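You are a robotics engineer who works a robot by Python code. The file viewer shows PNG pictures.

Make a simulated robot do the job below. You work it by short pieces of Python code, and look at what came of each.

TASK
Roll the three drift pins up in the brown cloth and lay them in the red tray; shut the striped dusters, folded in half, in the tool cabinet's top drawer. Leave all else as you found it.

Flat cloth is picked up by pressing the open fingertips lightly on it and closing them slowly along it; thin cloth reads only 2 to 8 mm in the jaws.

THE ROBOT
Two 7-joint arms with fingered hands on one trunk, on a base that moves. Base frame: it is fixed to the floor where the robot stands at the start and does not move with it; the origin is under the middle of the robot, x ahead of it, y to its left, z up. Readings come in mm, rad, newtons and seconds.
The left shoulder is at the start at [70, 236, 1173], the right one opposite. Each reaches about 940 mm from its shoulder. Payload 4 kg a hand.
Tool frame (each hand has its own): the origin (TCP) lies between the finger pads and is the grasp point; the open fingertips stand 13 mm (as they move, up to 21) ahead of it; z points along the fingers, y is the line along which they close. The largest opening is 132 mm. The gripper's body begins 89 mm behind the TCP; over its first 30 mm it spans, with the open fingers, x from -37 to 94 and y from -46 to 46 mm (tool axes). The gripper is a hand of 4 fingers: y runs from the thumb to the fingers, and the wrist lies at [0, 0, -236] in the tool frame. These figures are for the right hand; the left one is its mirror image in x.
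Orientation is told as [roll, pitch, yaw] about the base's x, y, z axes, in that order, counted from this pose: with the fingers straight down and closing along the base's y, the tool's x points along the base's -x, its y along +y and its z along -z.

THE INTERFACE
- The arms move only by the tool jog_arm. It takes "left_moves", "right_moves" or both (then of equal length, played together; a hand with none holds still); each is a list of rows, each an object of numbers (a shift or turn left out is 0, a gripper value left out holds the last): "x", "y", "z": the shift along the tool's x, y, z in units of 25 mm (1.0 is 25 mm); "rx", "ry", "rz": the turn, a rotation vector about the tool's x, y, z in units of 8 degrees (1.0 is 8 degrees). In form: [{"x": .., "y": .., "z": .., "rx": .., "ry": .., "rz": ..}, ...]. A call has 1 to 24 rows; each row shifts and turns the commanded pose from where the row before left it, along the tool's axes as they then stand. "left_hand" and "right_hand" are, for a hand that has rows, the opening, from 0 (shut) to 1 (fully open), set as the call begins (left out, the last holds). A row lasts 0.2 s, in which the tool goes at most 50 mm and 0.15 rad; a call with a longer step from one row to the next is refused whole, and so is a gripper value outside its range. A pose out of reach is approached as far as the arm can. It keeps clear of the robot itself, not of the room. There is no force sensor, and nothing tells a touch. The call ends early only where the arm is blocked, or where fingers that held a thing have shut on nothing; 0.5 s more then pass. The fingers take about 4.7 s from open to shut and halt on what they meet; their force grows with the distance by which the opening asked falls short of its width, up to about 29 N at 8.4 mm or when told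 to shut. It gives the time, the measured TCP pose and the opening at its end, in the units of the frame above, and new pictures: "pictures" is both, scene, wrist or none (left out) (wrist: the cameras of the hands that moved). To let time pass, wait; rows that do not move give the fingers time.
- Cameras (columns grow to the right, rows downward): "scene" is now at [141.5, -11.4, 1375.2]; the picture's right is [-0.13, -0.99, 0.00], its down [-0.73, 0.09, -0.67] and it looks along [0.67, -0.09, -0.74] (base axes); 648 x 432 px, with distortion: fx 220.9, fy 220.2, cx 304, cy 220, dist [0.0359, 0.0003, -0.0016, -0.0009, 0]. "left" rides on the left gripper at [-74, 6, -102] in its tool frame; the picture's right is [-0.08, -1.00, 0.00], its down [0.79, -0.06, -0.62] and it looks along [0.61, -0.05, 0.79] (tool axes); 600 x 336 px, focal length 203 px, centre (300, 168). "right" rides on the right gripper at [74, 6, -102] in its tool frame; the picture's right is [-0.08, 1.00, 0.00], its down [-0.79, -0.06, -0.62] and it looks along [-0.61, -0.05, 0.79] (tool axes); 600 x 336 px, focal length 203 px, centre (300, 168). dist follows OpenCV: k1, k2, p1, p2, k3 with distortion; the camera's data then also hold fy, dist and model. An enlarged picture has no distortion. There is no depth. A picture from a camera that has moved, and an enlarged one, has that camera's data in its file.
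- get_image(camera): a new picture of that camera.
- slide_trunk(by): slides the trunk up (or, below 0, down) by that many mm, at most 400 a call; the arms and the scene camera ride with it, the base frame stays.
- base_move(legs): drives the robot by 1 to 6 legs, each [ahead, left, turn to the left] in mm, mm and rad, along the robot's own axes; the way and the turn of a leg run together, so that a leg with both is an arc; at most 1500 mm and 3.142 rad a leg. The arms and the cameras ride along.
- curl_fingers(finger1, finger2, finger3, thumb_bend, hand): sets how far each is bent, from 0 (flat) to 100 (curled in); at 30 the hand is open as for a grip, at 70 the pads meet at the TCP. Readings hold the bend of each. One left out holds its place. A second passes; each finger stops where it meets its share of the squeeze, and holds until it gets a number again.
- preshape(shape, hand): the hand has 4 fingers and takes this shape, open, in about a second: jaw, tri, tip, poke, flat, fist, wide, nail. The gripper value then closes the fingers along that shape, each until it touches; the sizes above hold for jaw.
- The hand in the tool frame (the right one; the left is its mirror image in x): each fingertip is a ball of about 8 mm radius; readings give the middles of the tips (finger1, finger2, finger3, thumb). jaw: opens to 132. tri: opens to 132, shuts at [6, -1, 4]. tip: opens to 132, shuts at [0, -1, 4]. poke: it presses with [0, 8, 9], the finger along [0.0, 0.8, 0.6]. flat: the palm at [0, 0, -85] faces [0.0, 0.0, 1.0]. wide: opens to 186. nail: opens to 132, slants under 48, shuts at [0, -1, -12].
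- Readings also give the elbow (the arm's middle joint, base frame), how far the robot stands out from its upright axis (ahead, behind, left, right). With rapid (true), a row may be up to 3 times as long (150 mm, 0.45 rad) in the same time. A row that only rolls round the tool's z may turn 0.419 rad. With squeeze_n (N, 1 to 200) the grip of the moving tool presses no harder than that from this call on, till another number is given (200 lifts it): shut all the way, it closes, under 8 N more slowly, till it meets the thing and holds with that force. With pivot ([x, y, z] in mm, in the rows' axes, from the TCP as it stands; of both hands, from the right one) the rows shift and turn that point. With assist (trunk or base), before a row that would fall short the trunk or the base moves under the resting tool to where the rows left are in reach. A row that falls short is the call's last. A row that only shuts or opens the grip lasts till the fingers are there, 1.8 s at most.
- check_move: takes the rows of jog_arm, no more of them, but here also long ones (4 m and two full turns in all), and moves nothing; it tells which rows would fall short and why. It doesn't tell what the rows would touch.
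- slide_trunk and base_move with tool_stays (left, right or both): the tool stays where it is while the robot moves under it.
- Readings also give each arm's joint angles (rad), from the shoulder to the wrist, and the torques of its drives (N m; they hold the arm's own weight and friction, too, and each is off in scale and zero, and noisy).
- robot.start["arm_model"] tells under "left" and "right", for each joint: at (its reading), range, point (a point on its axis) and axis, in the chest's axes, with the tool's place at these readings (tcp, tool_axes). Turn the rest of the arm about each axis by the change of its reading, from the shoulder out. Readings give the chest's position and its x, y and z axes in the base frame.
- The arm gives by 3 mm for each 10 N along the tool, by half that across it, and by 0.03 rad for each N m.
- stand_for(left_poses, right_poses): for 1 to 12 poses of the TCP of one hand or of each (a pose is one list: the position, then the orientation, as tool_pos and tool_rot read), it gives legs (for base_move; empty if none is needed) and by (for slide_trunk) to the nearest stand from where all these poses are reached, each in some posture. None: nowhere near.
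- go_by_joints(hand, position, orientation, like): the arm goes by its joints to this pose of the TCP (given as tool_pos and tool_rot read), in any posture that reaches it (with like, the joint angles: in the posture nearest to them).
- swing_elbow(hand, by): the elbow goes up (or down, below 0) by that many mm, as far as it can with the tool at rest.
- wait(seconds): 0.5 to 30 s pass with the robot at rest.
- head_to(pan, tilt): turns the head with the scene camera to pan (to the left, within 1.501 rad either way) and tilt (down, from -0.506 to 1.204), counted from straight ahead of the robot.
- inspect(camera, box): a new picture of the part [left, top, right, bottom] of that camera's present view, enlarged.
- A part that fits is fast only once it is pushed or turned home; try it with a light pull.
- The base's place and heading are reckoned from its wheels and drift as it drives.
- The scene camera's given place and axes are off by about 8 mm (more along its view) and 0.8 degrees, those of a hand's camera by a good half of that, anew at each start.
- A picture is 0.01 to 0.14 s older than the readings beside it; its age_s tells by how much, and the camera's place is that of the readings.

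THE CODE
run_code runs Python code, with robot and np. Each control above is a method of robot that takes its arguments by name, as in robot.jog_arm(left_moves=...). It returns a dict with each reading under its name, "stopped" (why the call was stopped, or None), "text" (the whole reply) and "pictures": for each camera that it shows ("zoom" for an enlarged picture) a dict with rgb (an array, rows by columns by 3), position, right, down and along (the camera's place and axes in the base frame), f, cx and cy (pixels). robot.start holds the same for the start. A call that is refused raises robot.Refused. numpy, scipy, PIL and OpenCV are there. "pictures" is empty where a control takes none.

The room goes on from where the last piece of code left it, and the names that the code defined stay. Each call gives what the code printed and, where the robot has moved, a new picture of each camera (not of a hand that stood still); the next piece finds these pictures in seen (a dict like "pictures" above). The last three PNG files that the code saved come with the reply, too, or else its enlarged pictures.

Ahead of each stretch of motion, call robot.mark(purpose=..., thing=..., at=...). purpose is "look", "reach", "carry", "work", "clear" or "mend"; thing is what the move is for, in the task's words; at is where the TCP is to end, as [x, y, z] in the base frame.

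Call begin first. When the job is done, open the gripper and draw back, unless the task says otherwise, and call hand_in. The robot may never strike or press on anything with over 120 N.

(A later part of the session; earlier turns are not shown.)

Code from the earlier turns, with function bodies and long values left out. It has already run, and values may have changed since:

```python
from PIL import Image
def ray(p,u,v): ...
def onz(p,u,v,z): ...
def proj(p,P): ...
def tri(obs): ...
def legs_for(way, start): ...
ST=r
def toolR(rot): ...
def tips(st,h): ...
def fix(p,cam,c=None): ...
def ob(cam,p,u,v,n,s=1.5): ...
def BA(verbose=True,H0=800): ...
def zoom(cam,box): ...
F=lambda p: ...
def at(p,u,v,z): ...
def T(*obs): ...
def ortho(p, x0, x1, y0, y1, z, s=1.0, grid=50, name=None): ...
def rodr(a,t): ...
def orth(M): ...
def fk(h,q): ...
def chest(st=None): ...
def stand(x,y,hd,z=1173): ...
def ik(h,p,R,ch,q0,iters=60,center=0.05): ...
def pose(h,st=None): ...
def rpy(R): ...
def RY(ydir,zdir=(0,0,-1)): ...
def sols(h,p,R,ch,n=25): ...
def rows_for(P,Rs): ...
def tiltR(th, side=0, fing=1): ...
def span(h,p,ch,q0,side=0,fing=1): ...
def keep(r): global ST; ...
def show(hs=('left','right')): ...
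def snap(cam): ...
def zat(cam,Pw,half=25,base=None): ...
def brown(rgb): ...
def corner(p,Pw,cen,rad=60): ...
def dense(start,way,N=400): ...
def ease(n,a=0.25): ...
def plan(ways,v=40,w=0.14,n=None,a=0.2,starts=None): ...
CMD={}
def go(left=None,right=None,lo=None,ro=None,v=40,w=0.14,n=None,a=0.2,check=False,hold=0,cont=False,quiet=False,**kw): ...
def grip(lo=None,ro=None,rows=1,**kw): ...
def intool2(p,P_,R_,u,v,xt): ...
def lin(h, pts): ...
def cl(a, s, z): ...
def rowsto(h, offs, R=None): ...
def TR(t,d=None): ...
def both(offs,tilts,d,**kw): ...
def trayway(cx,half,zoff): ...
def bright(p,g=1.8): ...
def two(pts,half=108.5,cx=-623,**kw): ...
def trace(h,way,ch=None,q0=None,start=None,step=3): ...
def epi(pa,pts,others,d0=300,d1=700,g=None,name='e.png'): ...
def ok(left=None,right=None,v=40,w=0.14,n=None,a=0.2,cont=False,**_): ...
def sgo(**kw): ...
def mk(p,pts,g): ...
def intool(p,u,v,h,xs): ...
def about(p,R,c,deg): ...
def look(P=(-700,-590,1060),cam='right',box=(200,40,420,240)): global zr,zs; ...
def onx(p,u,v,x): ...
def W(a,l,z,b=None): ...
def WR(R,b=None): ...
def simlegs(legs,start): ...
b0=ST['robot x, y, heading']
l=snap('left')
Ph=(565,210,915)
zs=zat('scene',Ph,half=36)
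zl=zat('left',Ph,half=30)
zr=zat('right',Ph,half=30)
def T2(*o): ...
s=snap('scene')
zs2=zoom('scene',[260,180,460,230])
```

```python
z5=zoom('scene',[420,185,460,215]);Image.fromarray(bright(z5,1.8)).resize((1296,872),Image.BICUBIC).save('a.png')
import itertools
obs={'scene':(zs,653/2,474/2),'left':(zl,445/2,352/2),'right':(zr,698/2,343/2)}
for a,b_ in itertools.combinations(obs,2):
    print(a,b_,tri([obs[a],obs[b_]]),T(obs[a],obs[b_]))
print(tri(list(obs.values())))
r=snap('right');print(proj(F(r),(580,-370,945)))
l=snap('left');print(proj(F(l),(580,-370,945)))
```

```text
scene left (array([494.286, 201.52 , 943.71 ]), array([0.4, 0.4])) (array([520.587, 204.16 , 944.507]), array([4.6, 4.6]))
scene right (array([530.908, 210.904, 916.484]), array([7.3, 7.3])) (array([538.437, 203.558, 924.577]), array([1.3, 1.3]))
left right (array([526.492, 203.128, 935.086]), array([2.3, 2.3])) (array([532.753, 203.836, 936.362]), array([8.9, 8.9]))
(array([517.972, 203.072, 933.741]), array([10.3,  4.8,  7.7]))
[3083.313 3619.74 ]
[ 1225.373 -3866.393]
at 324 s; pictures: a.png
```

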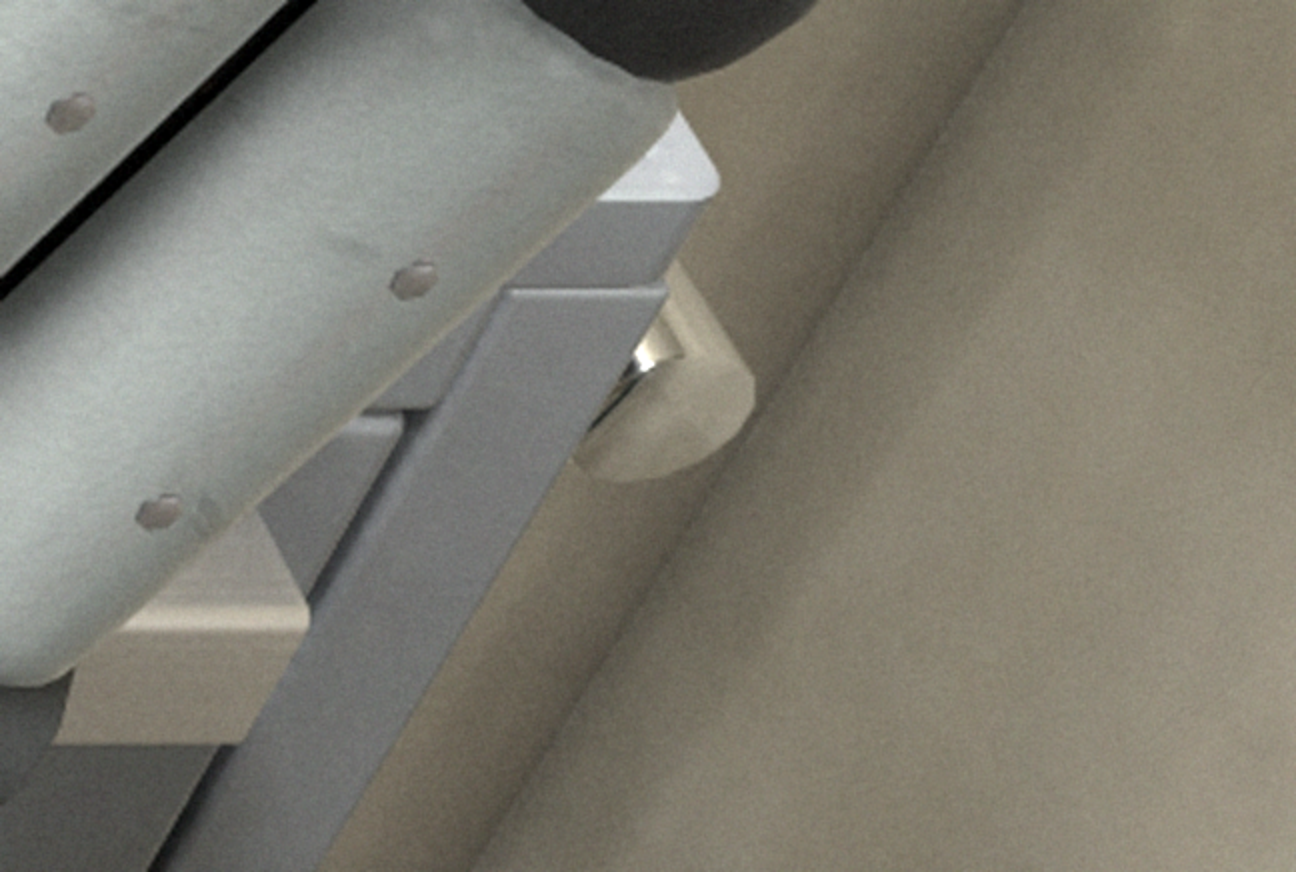

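```python
Rh=RY((0,0,1),(1,0.0,0.2))
pR,RR_=pose('right')
Rr2=RY((-1,0,0),(0.15,0.55,-0.82))
wl=[((400,140,945),Rh),((480,110,926),Rh)];wr=[((320,-95,1345),Rr2)]
trace('left',wl);trace('right',wr)
robot.mark(purpose='reach',thing="tool cabinet's top drawer handle",at=[480,110,926])
sgo(left=wl,right=wr,v=30)
l2=snap('left');Image.fromarray(bright(l2,1.7)).resize((1200,672)).save('a.png')
zs2=zat('scene',(530,120,925),half=36);Image.fromarray(bright(zs2,1.4)).resize((1296,872)).save('b.png')
```

```text
left worst 0.0 margin 0.35 q [ 0.23  0.02 -0.87  1.22  0.85  0.2   0.29] elbow [-25. 290. 966.]
right worst 0.0 margin 0.19 q [ 2.44  0.94 -1.8   1.78 -1.27  0.81 -0.36] elbow [  50. -423. 1471.]
left 9 rows -> [480.2 109.8 926.2] err [ 0.2 -0.2  0.2] 0.0 open 61.1 q [ 0.4   0.12 -1.21  1.17  1.12 -0.02  0.5 ]
right 9 rows -> [ 320.2  -95.4 1344.8] err [ 0.2 -0.4 -0.2] 0.003 open 14.1 q [ 2.53  0.94 -1.9   1.81 -1.19  0.84 -0.32]
at 328 s; pictures: scene, right, left, a.png, b.png
```

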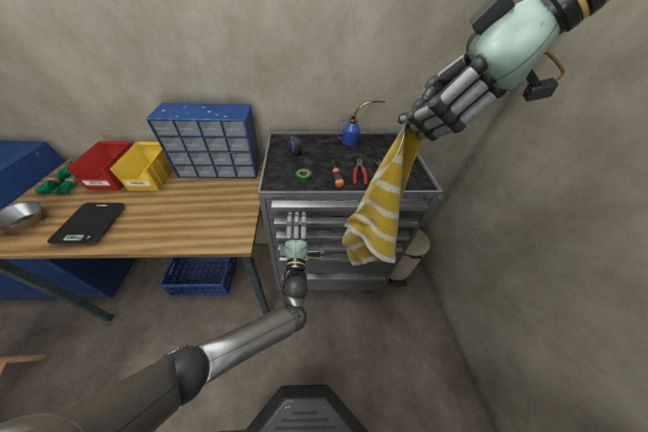

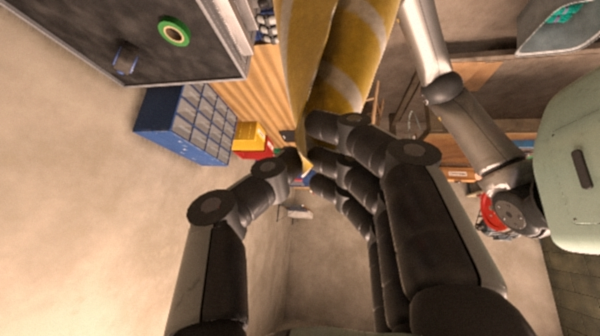

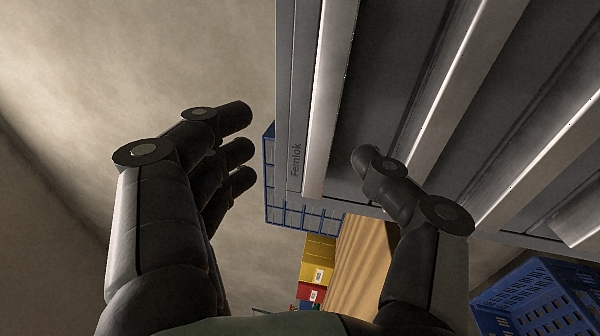

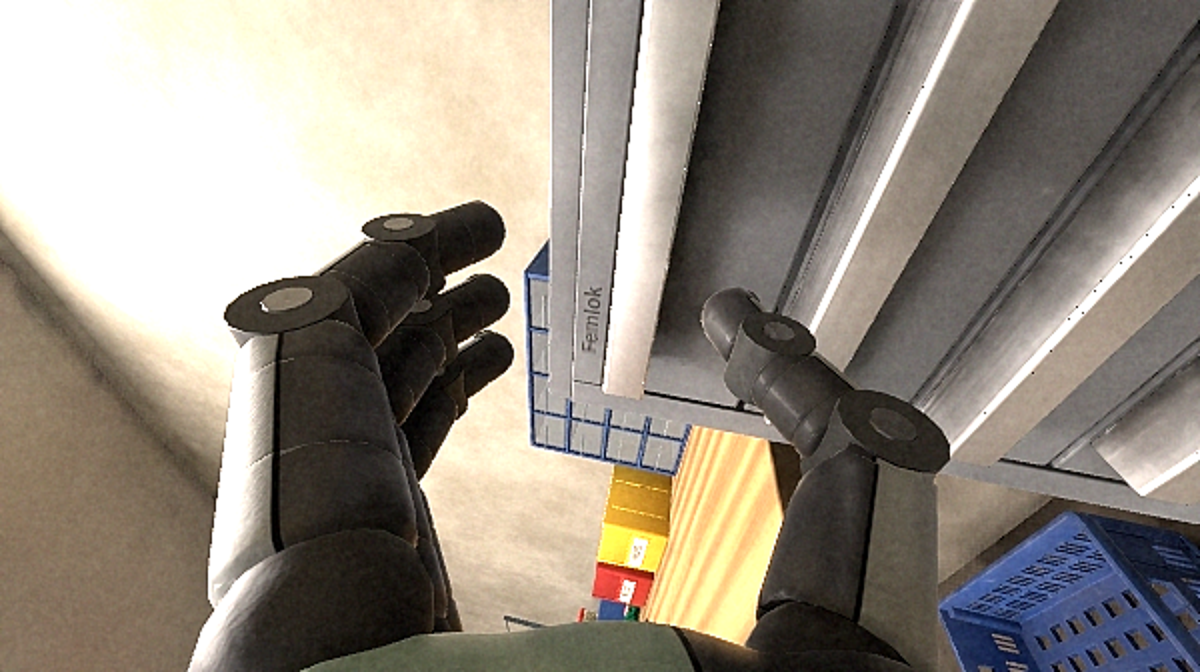

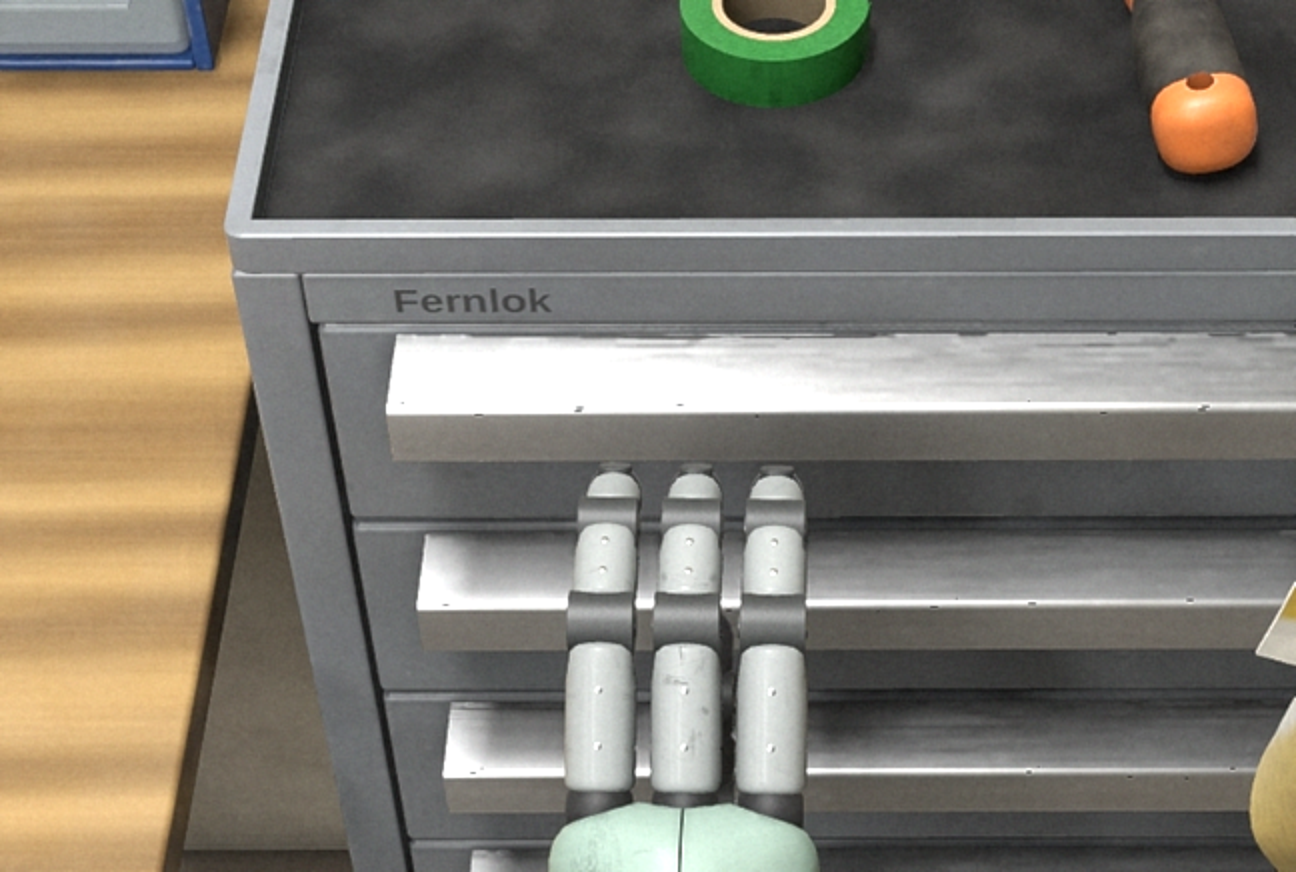

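```python
zl2=zoom('left',[270,150,390,220]);Image.fromarray(bright(zl2,1.5)).resize((1200,672),Image.BICUBIC).save('a.png')
zr2=zat('right',(550,205,925),half=30);Image.fromarray(bright(zr2,1.3)).resize((1200,672),Image.BICUBIC).save('b.png')
print([(proj(F(zs2),t)*2).round(0) for t in tips(ST,'left')])
print([(proj(F(l2),t)*2).round(0) for t in tips(ST,'left')])
```

```text
[array([756., 474.]), array([676., 471.]), array([597., 473.]), array([685., 614.])]
[array([474., 232.]), array([483., 302.]), array([491., 359.]), array([744., 323.])]
at 330 s; pictures: a.png, b.png
```

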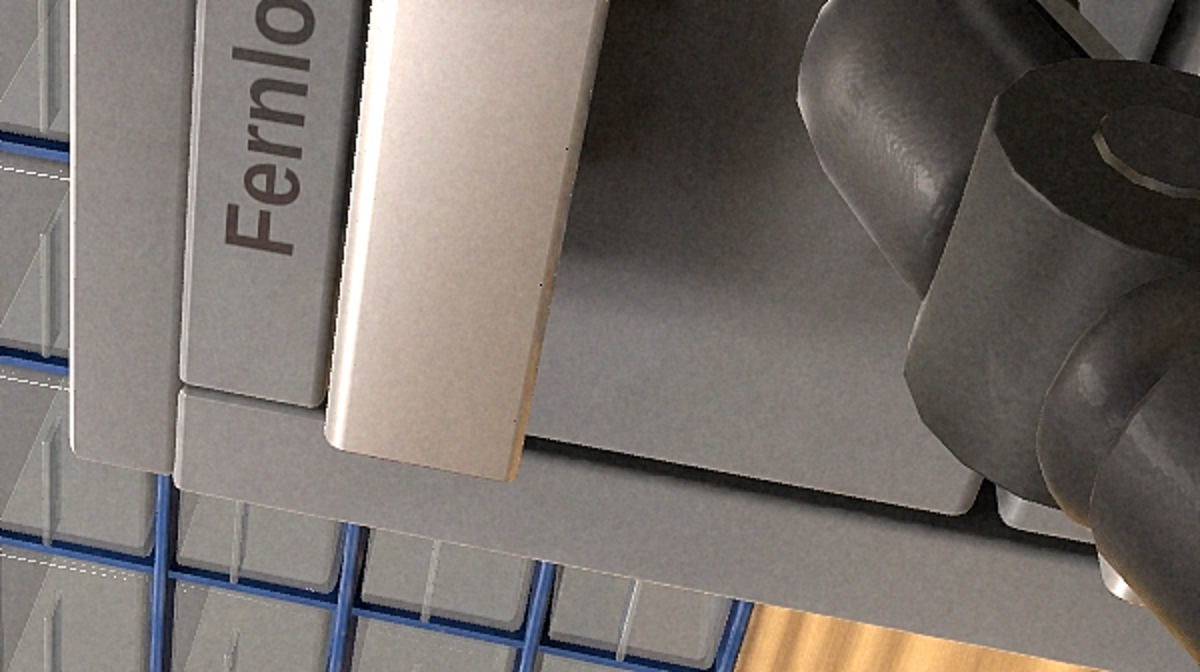

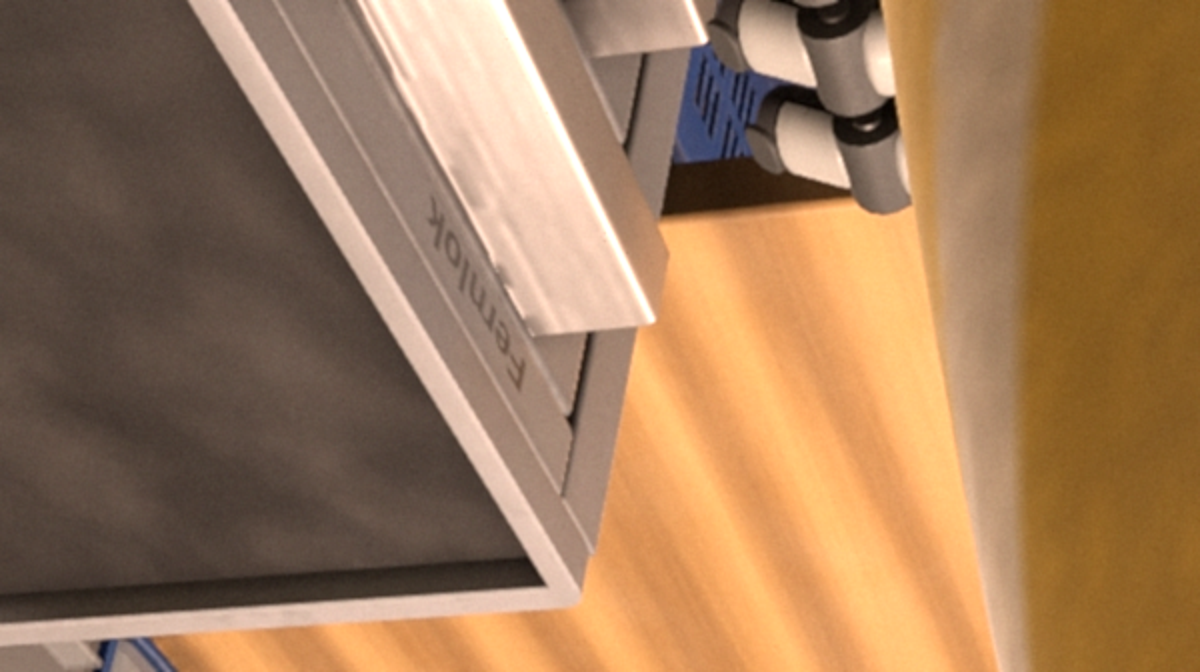

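```python
for nm,a,b_,c,d in (('top front',(445,352),(332,446),(387,415),(654,322)),('lip bottom',(614,372),(512,482),(393,460),(670,255)),('drawer BL',(918,553),(968,514),(352,516),(625,148)),('cab TL',(68,618),(72,455),(227,236),(582,600))):
    print(nm,'LL',T2((zl,*a),(zl2,*b_)),'LS',T2((zl2,*b_),(zs2,*c)),'LR',T2((zl2,*b_),(zr2,*d)))
    print('   raw LL',tri([(zl,a[0]/2,a[1]/2),(zl2,b_[0]/2,b_[1]/2)]))
print([(proj(F(zr2),t)*2).round(0) for t in tips(ST,'left')])
```

```text
top front LL (array([550.678, 213.079, 936.93 ]), array([2.1, 2.1])) LS (array([534.788, 200.81 , 932.196]), array([2.5, 2.5])) LR (array([531.97 , 194.552, 932.809]), array([0.1, 0.1]))
   raw LL (array([546.921, 207.633, 930.869]), array([1.5, 1.5]))
lip bottom LL (array([550.497, 213.01 , 914.183]), array([1.7, 1.7])) LS (array([535.469, 201.415, 911.6  ]), array([2.5, 2.5])) LR (array([530.509, 193.281, 912.939]), array([0.2, 0.2]))
   raw LL (array([546.462, 207.44 , 908.167]), array([1.1, 1.1]))
drawer BL LL (array([585.836, 237.95 , 851.271]), array([2.1, 2.1])) LS (array([567.255, 225.1  , 852.427]), array([3.7, 3.7])) LR (array([555.883, 208.303, 858.775]), array([0.8, 0.8]))
   raw LL (array([581.355, 231.984, 844.778]), array([1.3, 1.3]))
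cab TL LL (array([584.373, 262.271, 980.365]), array([1.2, 1.2])) LS (array([569.204, 249.122, 973.866]), array([2.3, 2.3])) LR (array([564.442, 241.267, 973.082]), array([0.3, 0.3]))
   raw LL (array([581.7  , 257.129, 973.652]), array([0.8, 0.8]))
[array([694., -27.]), array([731.,  84.]), array([770., 181.]), array([ 719., -186.])]
at 330 s; pictures: none, as the robot has not moved
```

```python
robot.mark(purpose='reach',thing="tool cabinet's top drawer handle",at=[552,110,921])
sgo(left=[((520,110,921),Rh),((552,110,921),Rh)],lo=48,v=16,cont=True)
zl3=zoom('left',[180,70,440,216]);Image.fromarray(bright(zl3,1.6)).resize((1200,672),Image.BICUBIC).save('a.png')
zs3=zat('scene',(545,120,925),half=24);Image.fromarray(bright(zs3,1.3)).resize((972,654)).save('b.png')
zr3=zat('right',(550,130,935),half=30);Image.fromarray(bright(zr3,1.3)).resize((900,504),Image.BICUBIC).save('c.png')
print(tips(ST,'left').round(0))
```

```text
left 6 rows -> [552.4 110.1 921.7] err [0.4 0.1 0.7] 0.0 open 48.1 q [ 0.52 -0.02 -1.1   0.84  1.    0.07  0.63]
[[551.  88. 954.]
 [551. 110. 954.]
 [551. 133. 954.]
 [562. 110. 889.]]
at 332 s; pictures: scene, left, a.png, b.png, c.png
```

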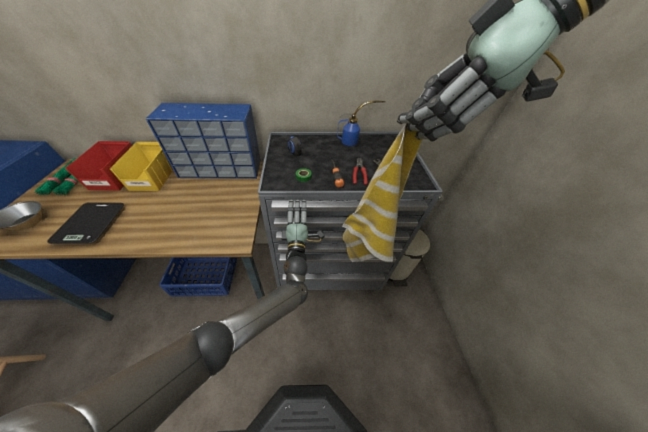

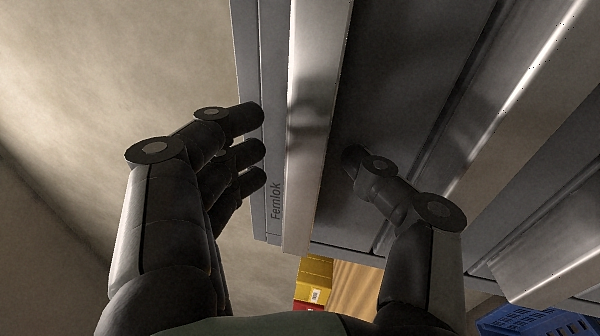

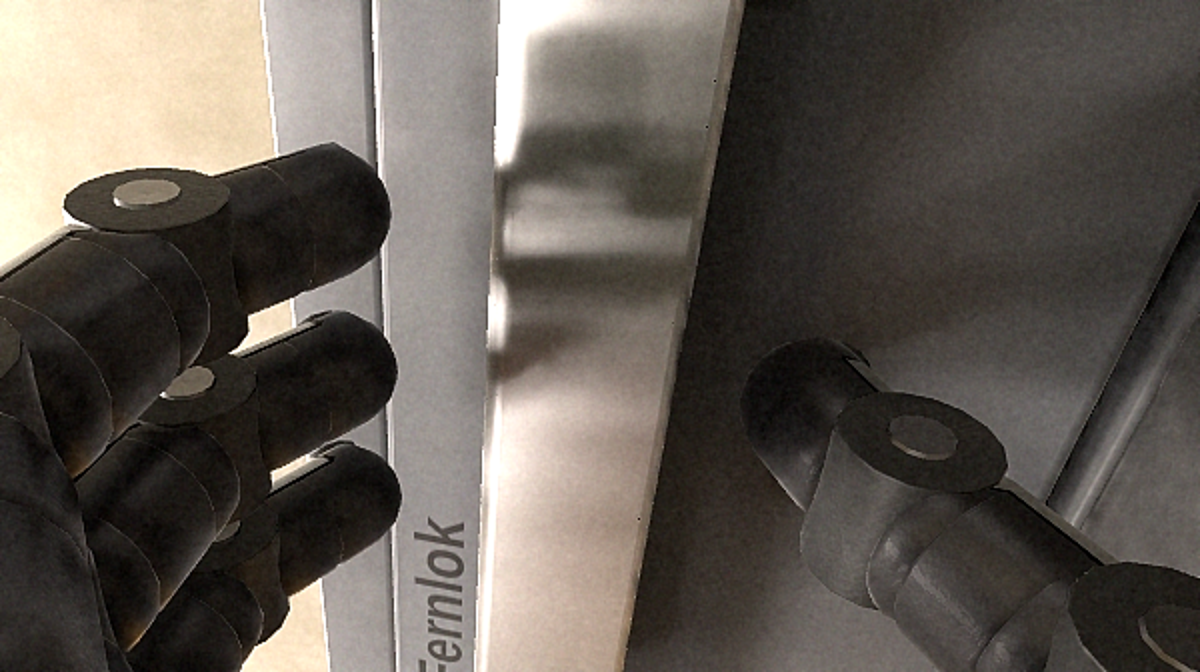

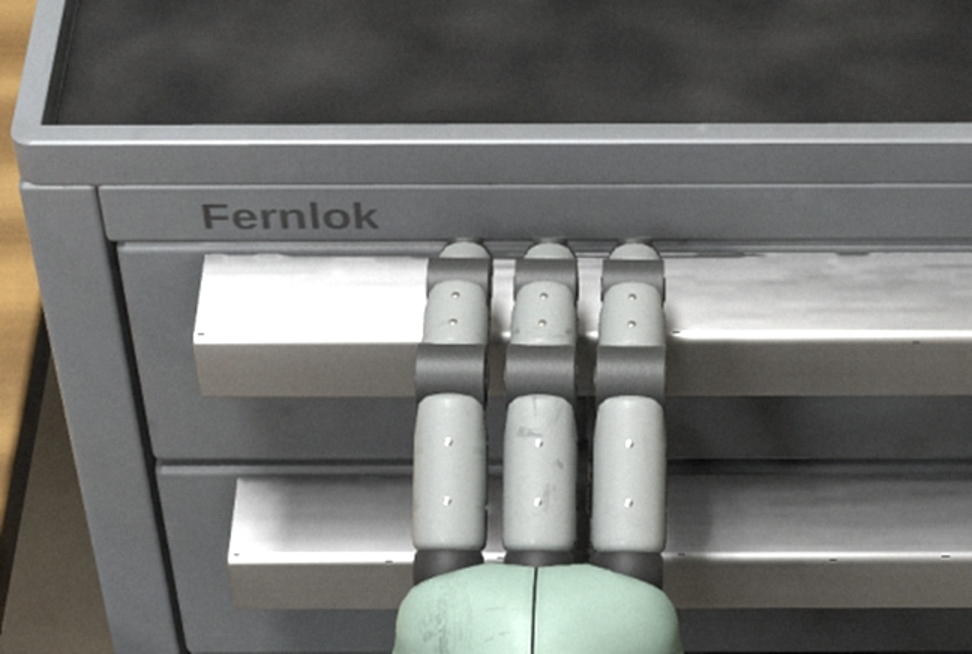

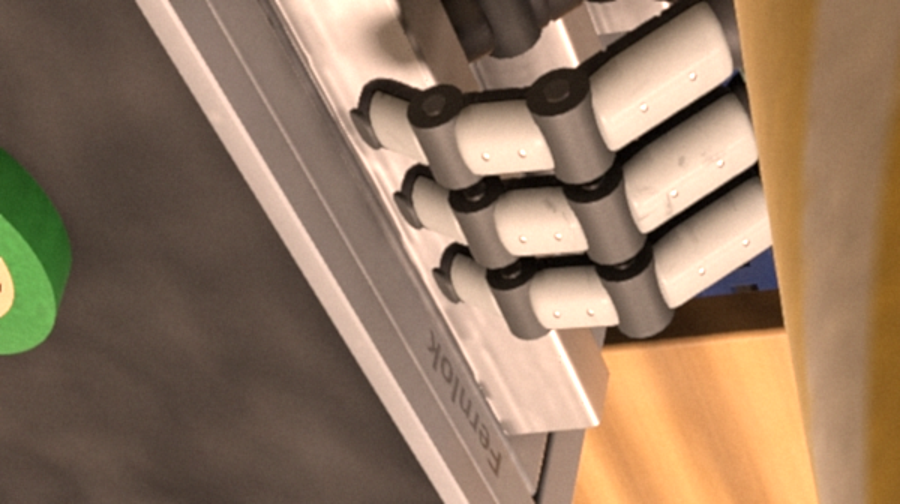

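```python
go(left=[((555,110,921),Rh)],lo=0,v=16,cont=True,hold=6,squeeze_n=200)
print(ST['left_bend'],tips(ST,'left').round(0),ST['left_joint torques'])
robot.mark(purpose='work',thing="tool cabinet's top drawer, pull it open",at=[240,110,921])
go(left=[((539,110,921),Rh)],v=5,cont=True,hold=1)
print(ST['left_bend'],tips(ST,'left').round(0),ST['left_joint torques'])
zl3=zoom('left',[180,70,440,216]);Image.fromarray(bright(zl3,1.6)).resize((1200,672),Image.BICUBIC).save('a.png')
zs3=zat('scene',(545,120,925),half=24);Image.fromarray(bright(zs3,1.3)).resize((972,654)).save('b.png')
```

```text
left 7 rows -> [555.2 109.7 921. ] err [ 0.2 -0.3  0. ] 0.0 open 13.7 q [ 0.52 -0.03 -1.1   0.82  0.99  0.08  0.63]
[64.0, 64.0, 64.0, 67.0] [[557.  87. 940.]
 [558. 109. 940.]
 [558. 133. 940.]
 [561. 109. 906.]] [22.19, -3.35, 2.68, 7.69, 1.17, 0.7, -0.04]
left 5 rows -> [540.4 109.7 921.8] err [ 1.4 -0.3  0.8] 0.012 open 12.4 q [ 0.49 -0.   -1.11  0.88  1.02  0.08  0.61]
[66.0, 66.0, 66.0, 68.0] [[542.  87. 937.]
 [542. 110. 937.]
 [542. 132. 938.]
 [547. 109. 910.]] [18.83, -3.57, 1.96, 7.68, 1.59, 0.86, -0.07]
at 336 s; pictures: scene, left, a.png, b.png
```

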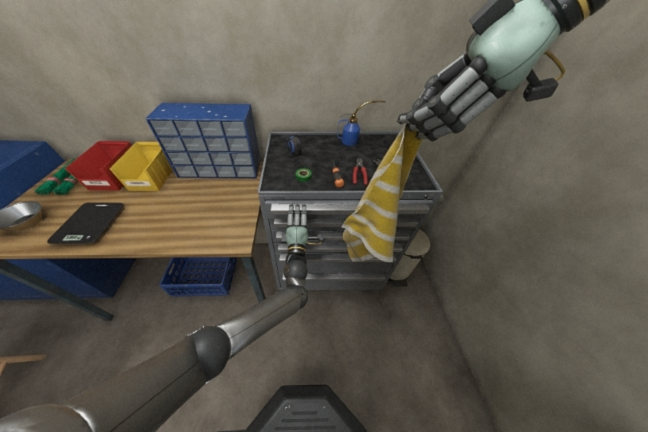

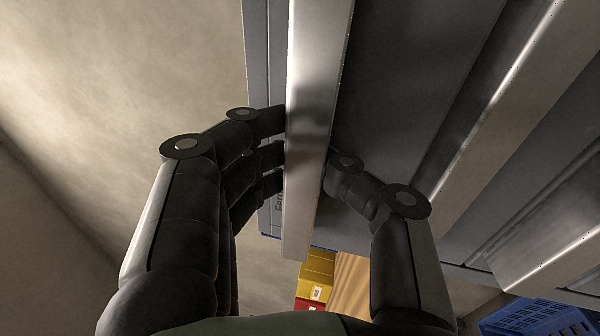

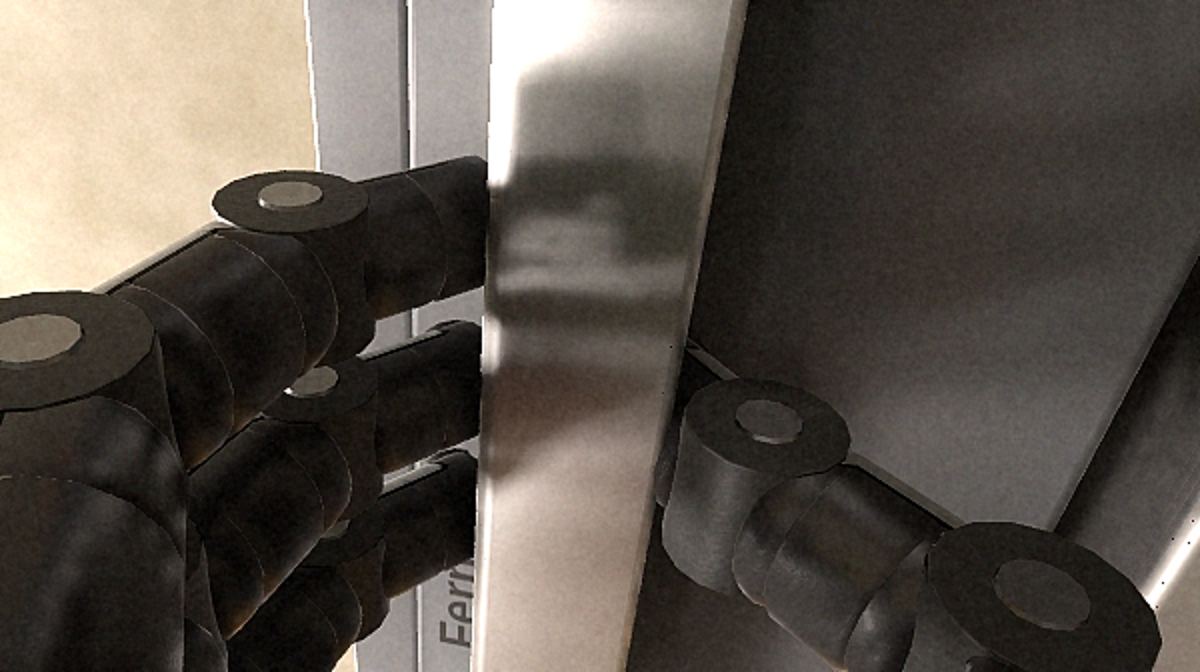

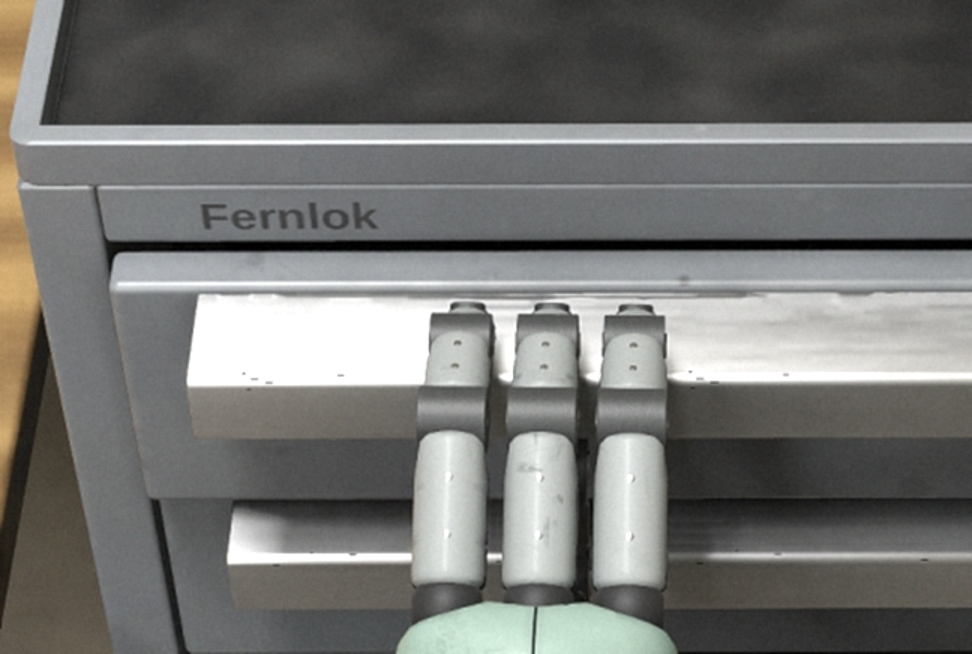

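```python
s=snap('scene');a_,b_=at(s,271.5,132.5,970),at(s,259.5,191.5,970);print(a_,b_,np.linalg.norm(a_-b_))
dep=np.linalg.norm(a_-b_);pull=min(0.66*dep,290)
print(pull)
sgo(left=[((555-pull,106,921),Rh)],v=24,a=0.3,cont=True)
print(ST['left_bend'],tips(ST,'left').round(0),ST['left_joint torques'])
zs3=zoom('scene',[220,150,480,320]);Image.fromarray(bright(zs3,1.5)).resize((1296,872)).save('b.png')
```

```text
[1020.01   252.406  970.   ] [576.166 246.444 970.   ] 443.8832201609187
290
left 14 rows -> [265.7 104.2 921.3] err [ 0.7 -1.8  0.3] 0.017 open 12.6 q [-0.1   0.23 -1.2   1.65  1.22  0.29  0.16]
[67.0, 67.0, 67.0, 68.0] [[266.  81. 937.]
 [267. 105. 937.]
 [266. 126. 937.]
 [271. 104. 911.]] [1.22, -1.21, 0.86, 8.29, 1.89, 0.62, -0.01]
at 340 s; pictures: scene, left, b.png
```

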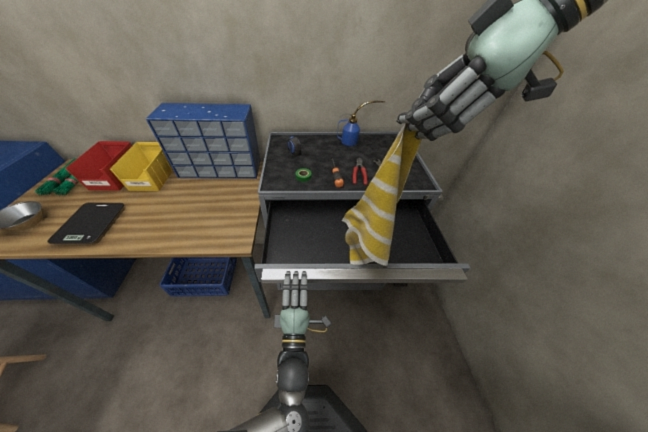

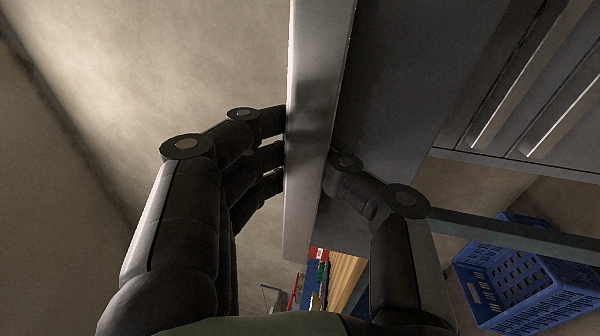

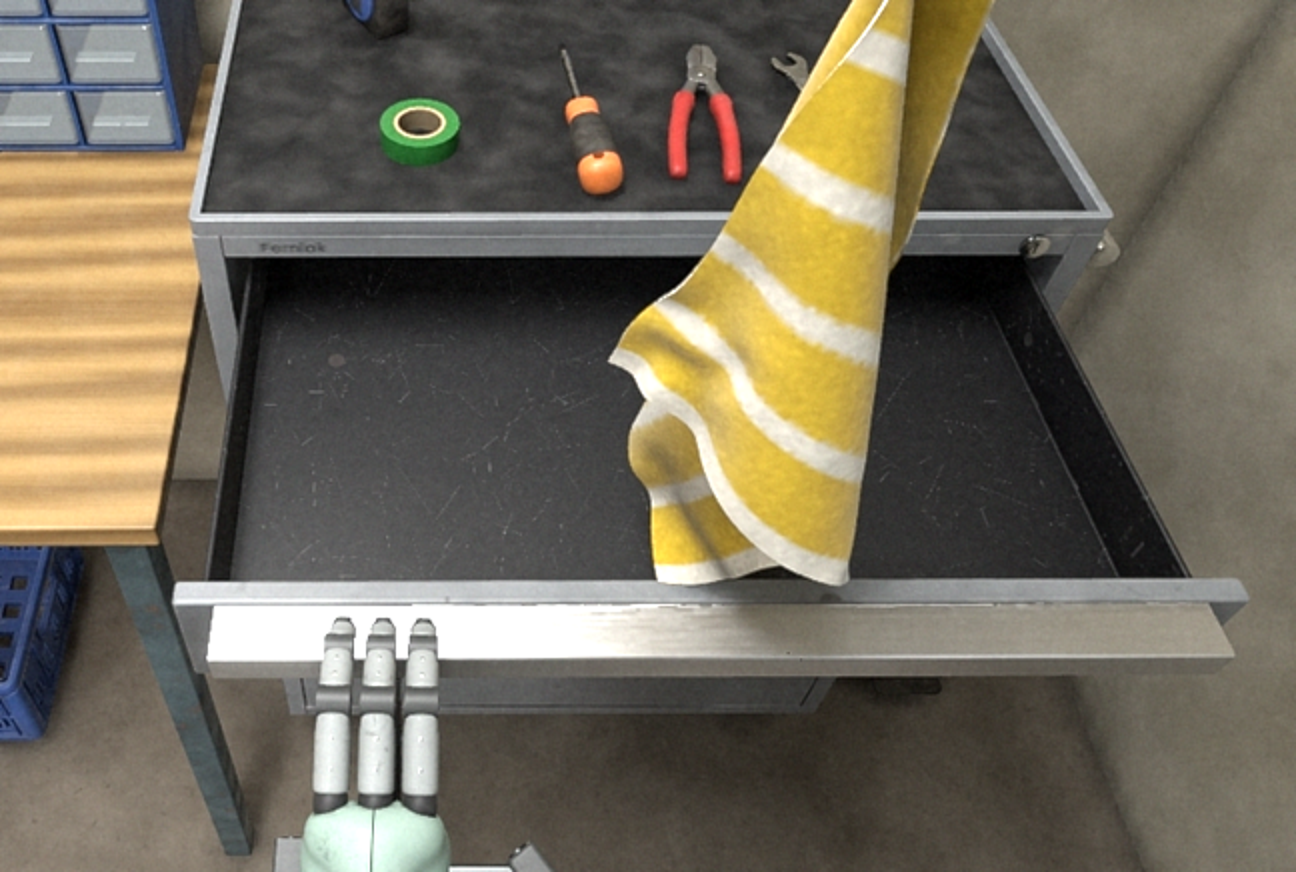

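```python
sgo(left=[((243,103.5,921),Rh)],v=8,cont=True)
e=pose('left')[0][0]-243;print(e,ST['left_joint torques'],ST['left_bend'])
if e<3:
    sgo(left=[((221,103,921),Rh)],v=8,cont=True);print(ST['left_joint torques'],ST['left_bend'])
zs3=zoom('scene',[220,160,490,330]);Image.fromarray(bright(zs3,1.7)).resize((1296,872)).save('b.png')
r=snap('right');Image.fromarray(bright(r,1.3)).resize((1200,672)).save('a.png')
```

```text
left 3 rows -> [244.  103.7 921.4] err [1.  0.2 0.4] 0.019 open 12.6 q [-0.17  0.22 -1.17  1.68  1.19  0.35  0.12]
1.0 [-0.97, -2.08, -1.16, 8.89, 0.58, 0.71, -0.1] [67.0, 67.0, 67.0, 68.0]
left 3 rows -> [222.8 103.3 921.3] err [1.8 0.3 0.3] 0.019 open 12.6 q [-0.21  0.23 -1.19  1.7   1.21  0.38  0.11]
[-2.29, -1.52, -1.82, 8.51, 0.43, 0.87, -0.09] [67.0, 67.0, 67.0, 68.0]
at 343 s; pictures: scene, left, b.png, a.png
```

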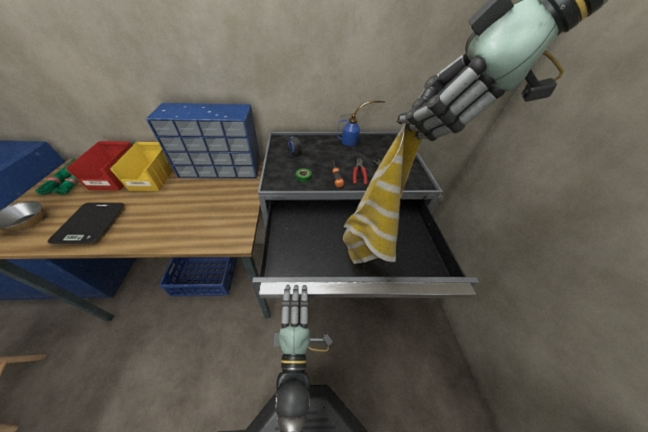

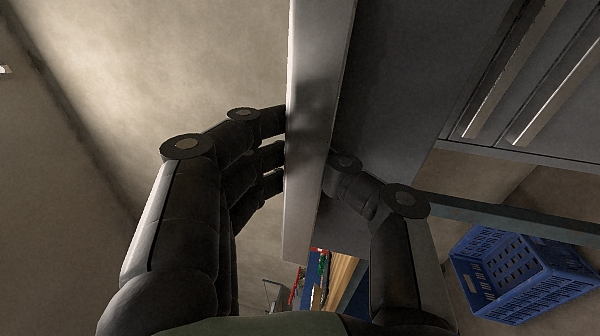

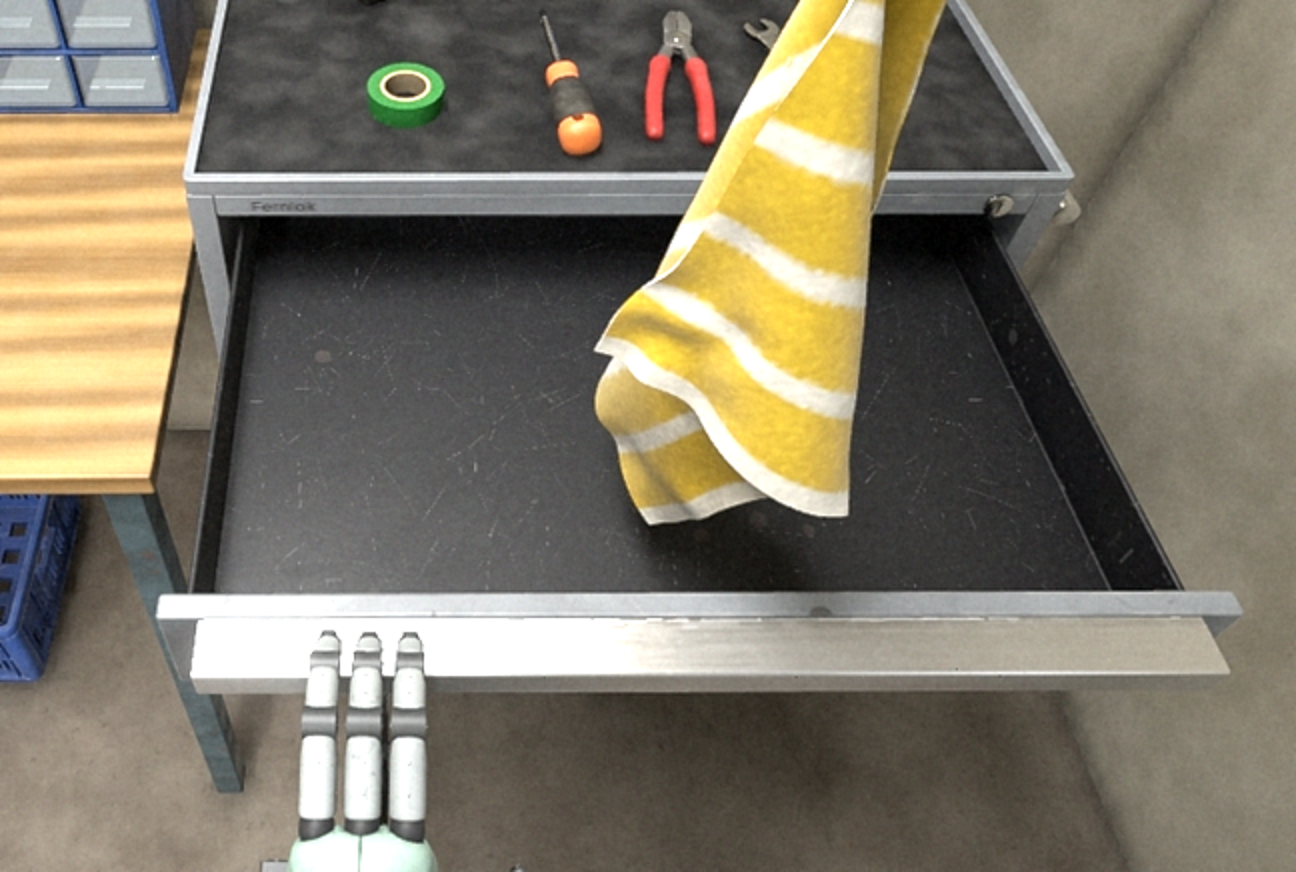

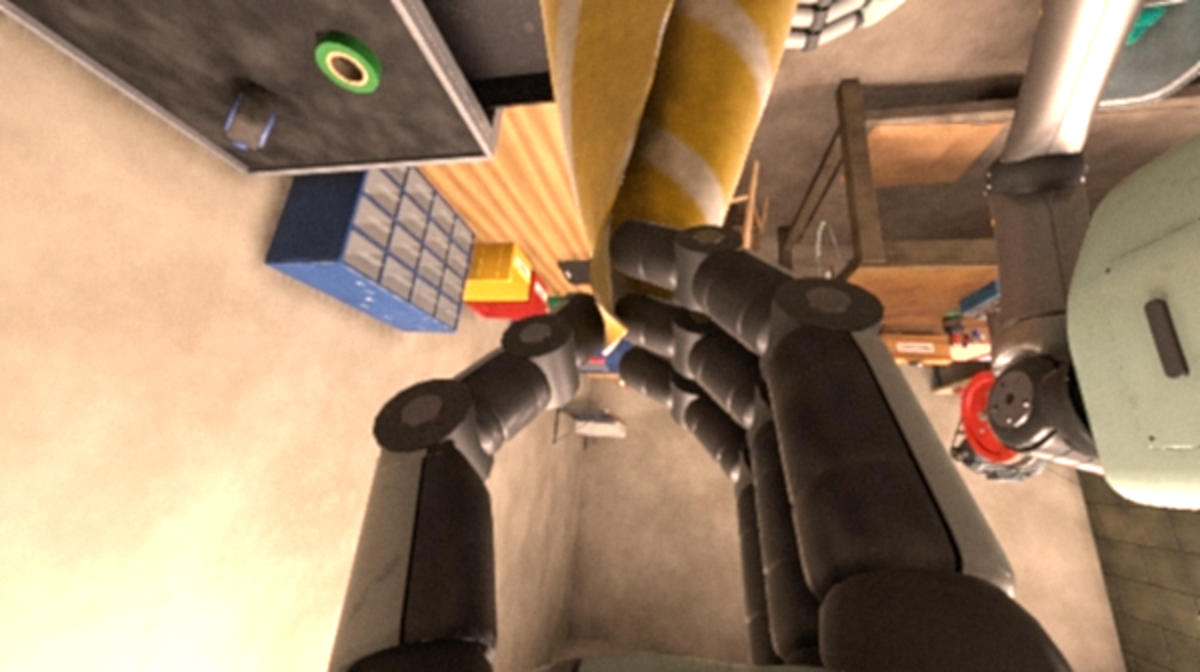

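```python
def a2(p,u,v,z): return at(p,u/2,v/2,z).round(1)
def ony(p,u,v,y):
    o,d=ray(F(p),u,v);return (o+d*(y-o[1])/d[1]).round(1)
print('handle front L,R',a2(zs3,191,679,925),a2(zs3,1228,672,925))
print('front panel inner top',a2(zs3,162,594,928),a2(zs3,1230,592,928))
print('cab top',a2(zs3,184,181,968),a2(zs3,1075,178,968))
for zt in (915,922):
    rt=[a2(zs3,990,225,zt),a2(zs3,1180,588,zt)];lt=[a2(zs3,237,250,zt),a2(zs3,196,592,zt)]
    print(zt,'right top',rt,'left top',lt)
    print('floor',ony(zs3,1108/2,588/2,rt[1][1]),ony(zs3,955/2,250/2,rt[0][1]),ony(zs3,217/2,592/2,lt[1][1]))
print('stain',T((zs3,323/2,356/2),(r,528/2,28/2)))
zr4=zoom('right',[200,0,300,60]);Image.fromarray(bright(zr4,2.0)).resize((1200,672)).save('a.png')
```

```text
handle front L,R [202.6 197.1 925. ] [ 216.6 -385.3  925. ]
front panel inner top [252.5 221.4 928. ] [ 264.4 -407.7  928. ]
cab top [572.4 252.  968. ] [ 586.2 -424.1  968. ]
915 right top [array([ 589.6, -382.3,  915. ]), array([ 273.4, -389.5,  915. ])] left top [array([552.1, 215.6, 915. ]), array([260.7, 204.4, 915. ])]
floor [ 305.6 -389.5  852.6] [ 614.4 -382.3  862. ] [292.5 204.4 853. ]
922 right top [array([ 582.2, -377. ,  922. ]), array([ 269.7, -384.1,  922. ])] left top [array([545.1, 213.8, 922. ]), array([257.1, 202.8, 922. ])]
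floor [ 301.5 -384.1  860.4] [ 606.7 -377.   869.6] [288.5 202.8 860.8]
stain (array([496.855, 147.523, 851.132]), array([1.3, 1.3]))
at 343 s; pictures: a.png
```

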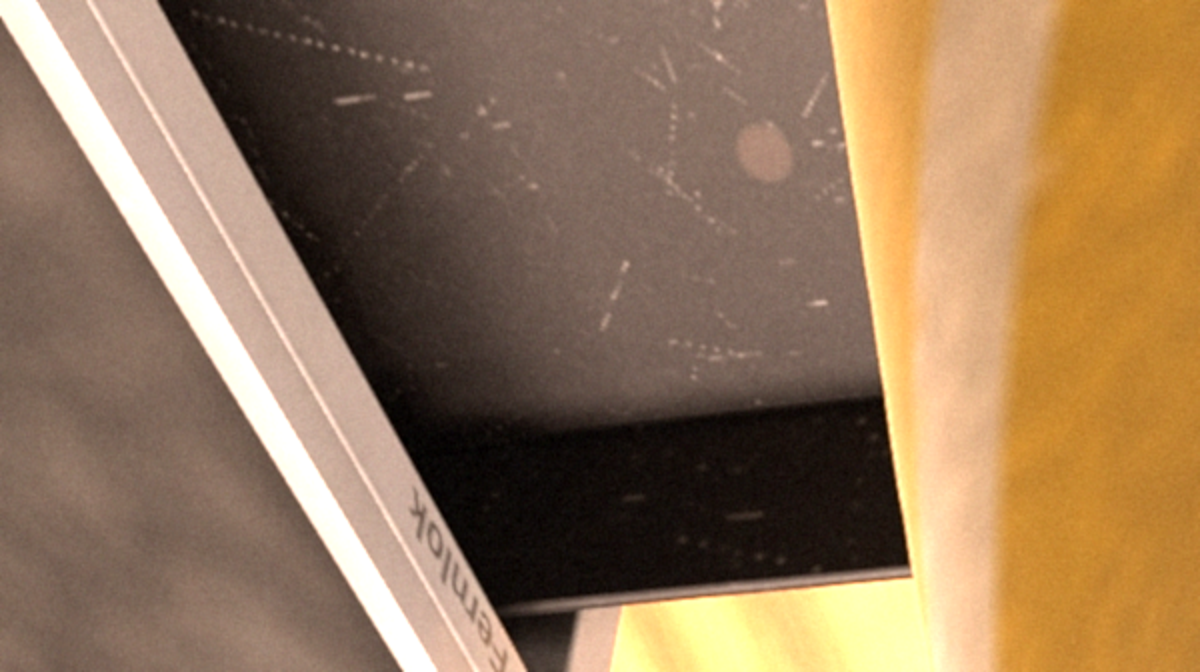

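```python
RgL=RY((-1,0,0),(0.25,-1,0.12))
wl=[((186,104,921),Rh),((170,125,960),RY((-0.2,0,1),(1,-0.3,0.2))),((215,150,1060),RY((-1,-0.5,0.7),(0.7,-0.8,0.15))),((275,120,1095),RgL)]
trace('left',wl);print(ok(left=wl,cont=True))
zs=zoom('scene',[320,170,440,280]);print([T((zs,*proj(F(zs),ray(F(zs3),596/2,349/2)[0]+ray(F(zs3),596/2,349/2)[1]*t)),(zs3,596/2,349/2))[0] for t in ()])
o,d=ray(F(zs3),596/2,349/2);pin=pose('right')[0]+5*pose('right')[1][:,2]
for t in range(450,620,20): X=o+d*t;print(X.round(0),np.linalg.norm(X-pin).round(0))
```

```text
left worst 0.0 margin 0.21 q [ 0.48  1.06 -0.97  2.06 -0.08  0.53 -0.6 ] elbow [ -32.  597. 1137.]
True
[]
[ 241.   -2. 1172.] 208.0
[ 254.   -5. 1157.] 215.0
[ 266.   -8. 1141.] 223.0
[ 279.  -11. 1126.] 233.0
[ 292.  -14. 1111.] 244.0
[ 304.  -18. 1096.] 256.0
[ 317.  -21. 1081.] 270.0
[ 330.  -24. 1066.] 284.0
[ 342.  -27. 1051.] 298.0
at 343 s; pictures: scene, 561_zoom.png
```

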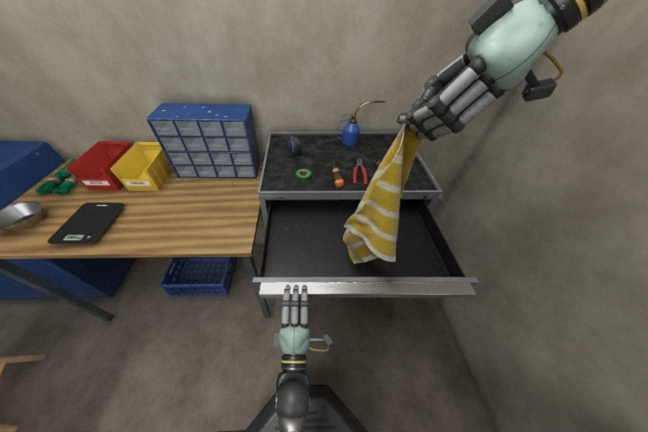

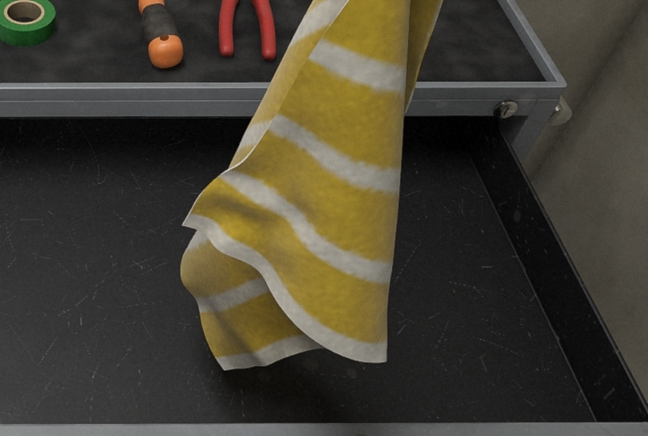

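```python
robot.mark(purpose='clear',thing="tool cabinet's top drawer handle",at=[186,104,921])
grip(lo=48,rows=5)
robot.mark(purpose='reach',thing='yellow striped duster, free corner',at=[283,70,1098])
wl=[((186,104,921),Rh),((170,125,960),RY((-0.2,0,1),(1,-0.3,0.2))),((215,140,1060),RY((-1,-0.5,0.7),(0.7,-0.8,0.15))),((283,70,1098),RgL)]
sgo(left=wl,cont=True,v=32,w=0.145)
zl=zoom('left',[180,0,420,240]);zs=zat('scene',(300,-10,1100),half=40)
Image.fromarray(bright(zl,1.6)).resize((1200,672)).save('a.png');Image.fromarray(bright(zs,1.4)).resize((1296,872)).save('b.png')
```

```text
open 47.7 14.1 t 345.3
left 17 rows -> [ 282.9   70.8 1097. ] err [-0.1  0.8 -1. ] 0.004 open 47.7 q [ 0.64  0.98 -1.16  2.07 -0.02  0.41 -0.59]
at 350 s; pictures: scene, left, a.png, b.png
```

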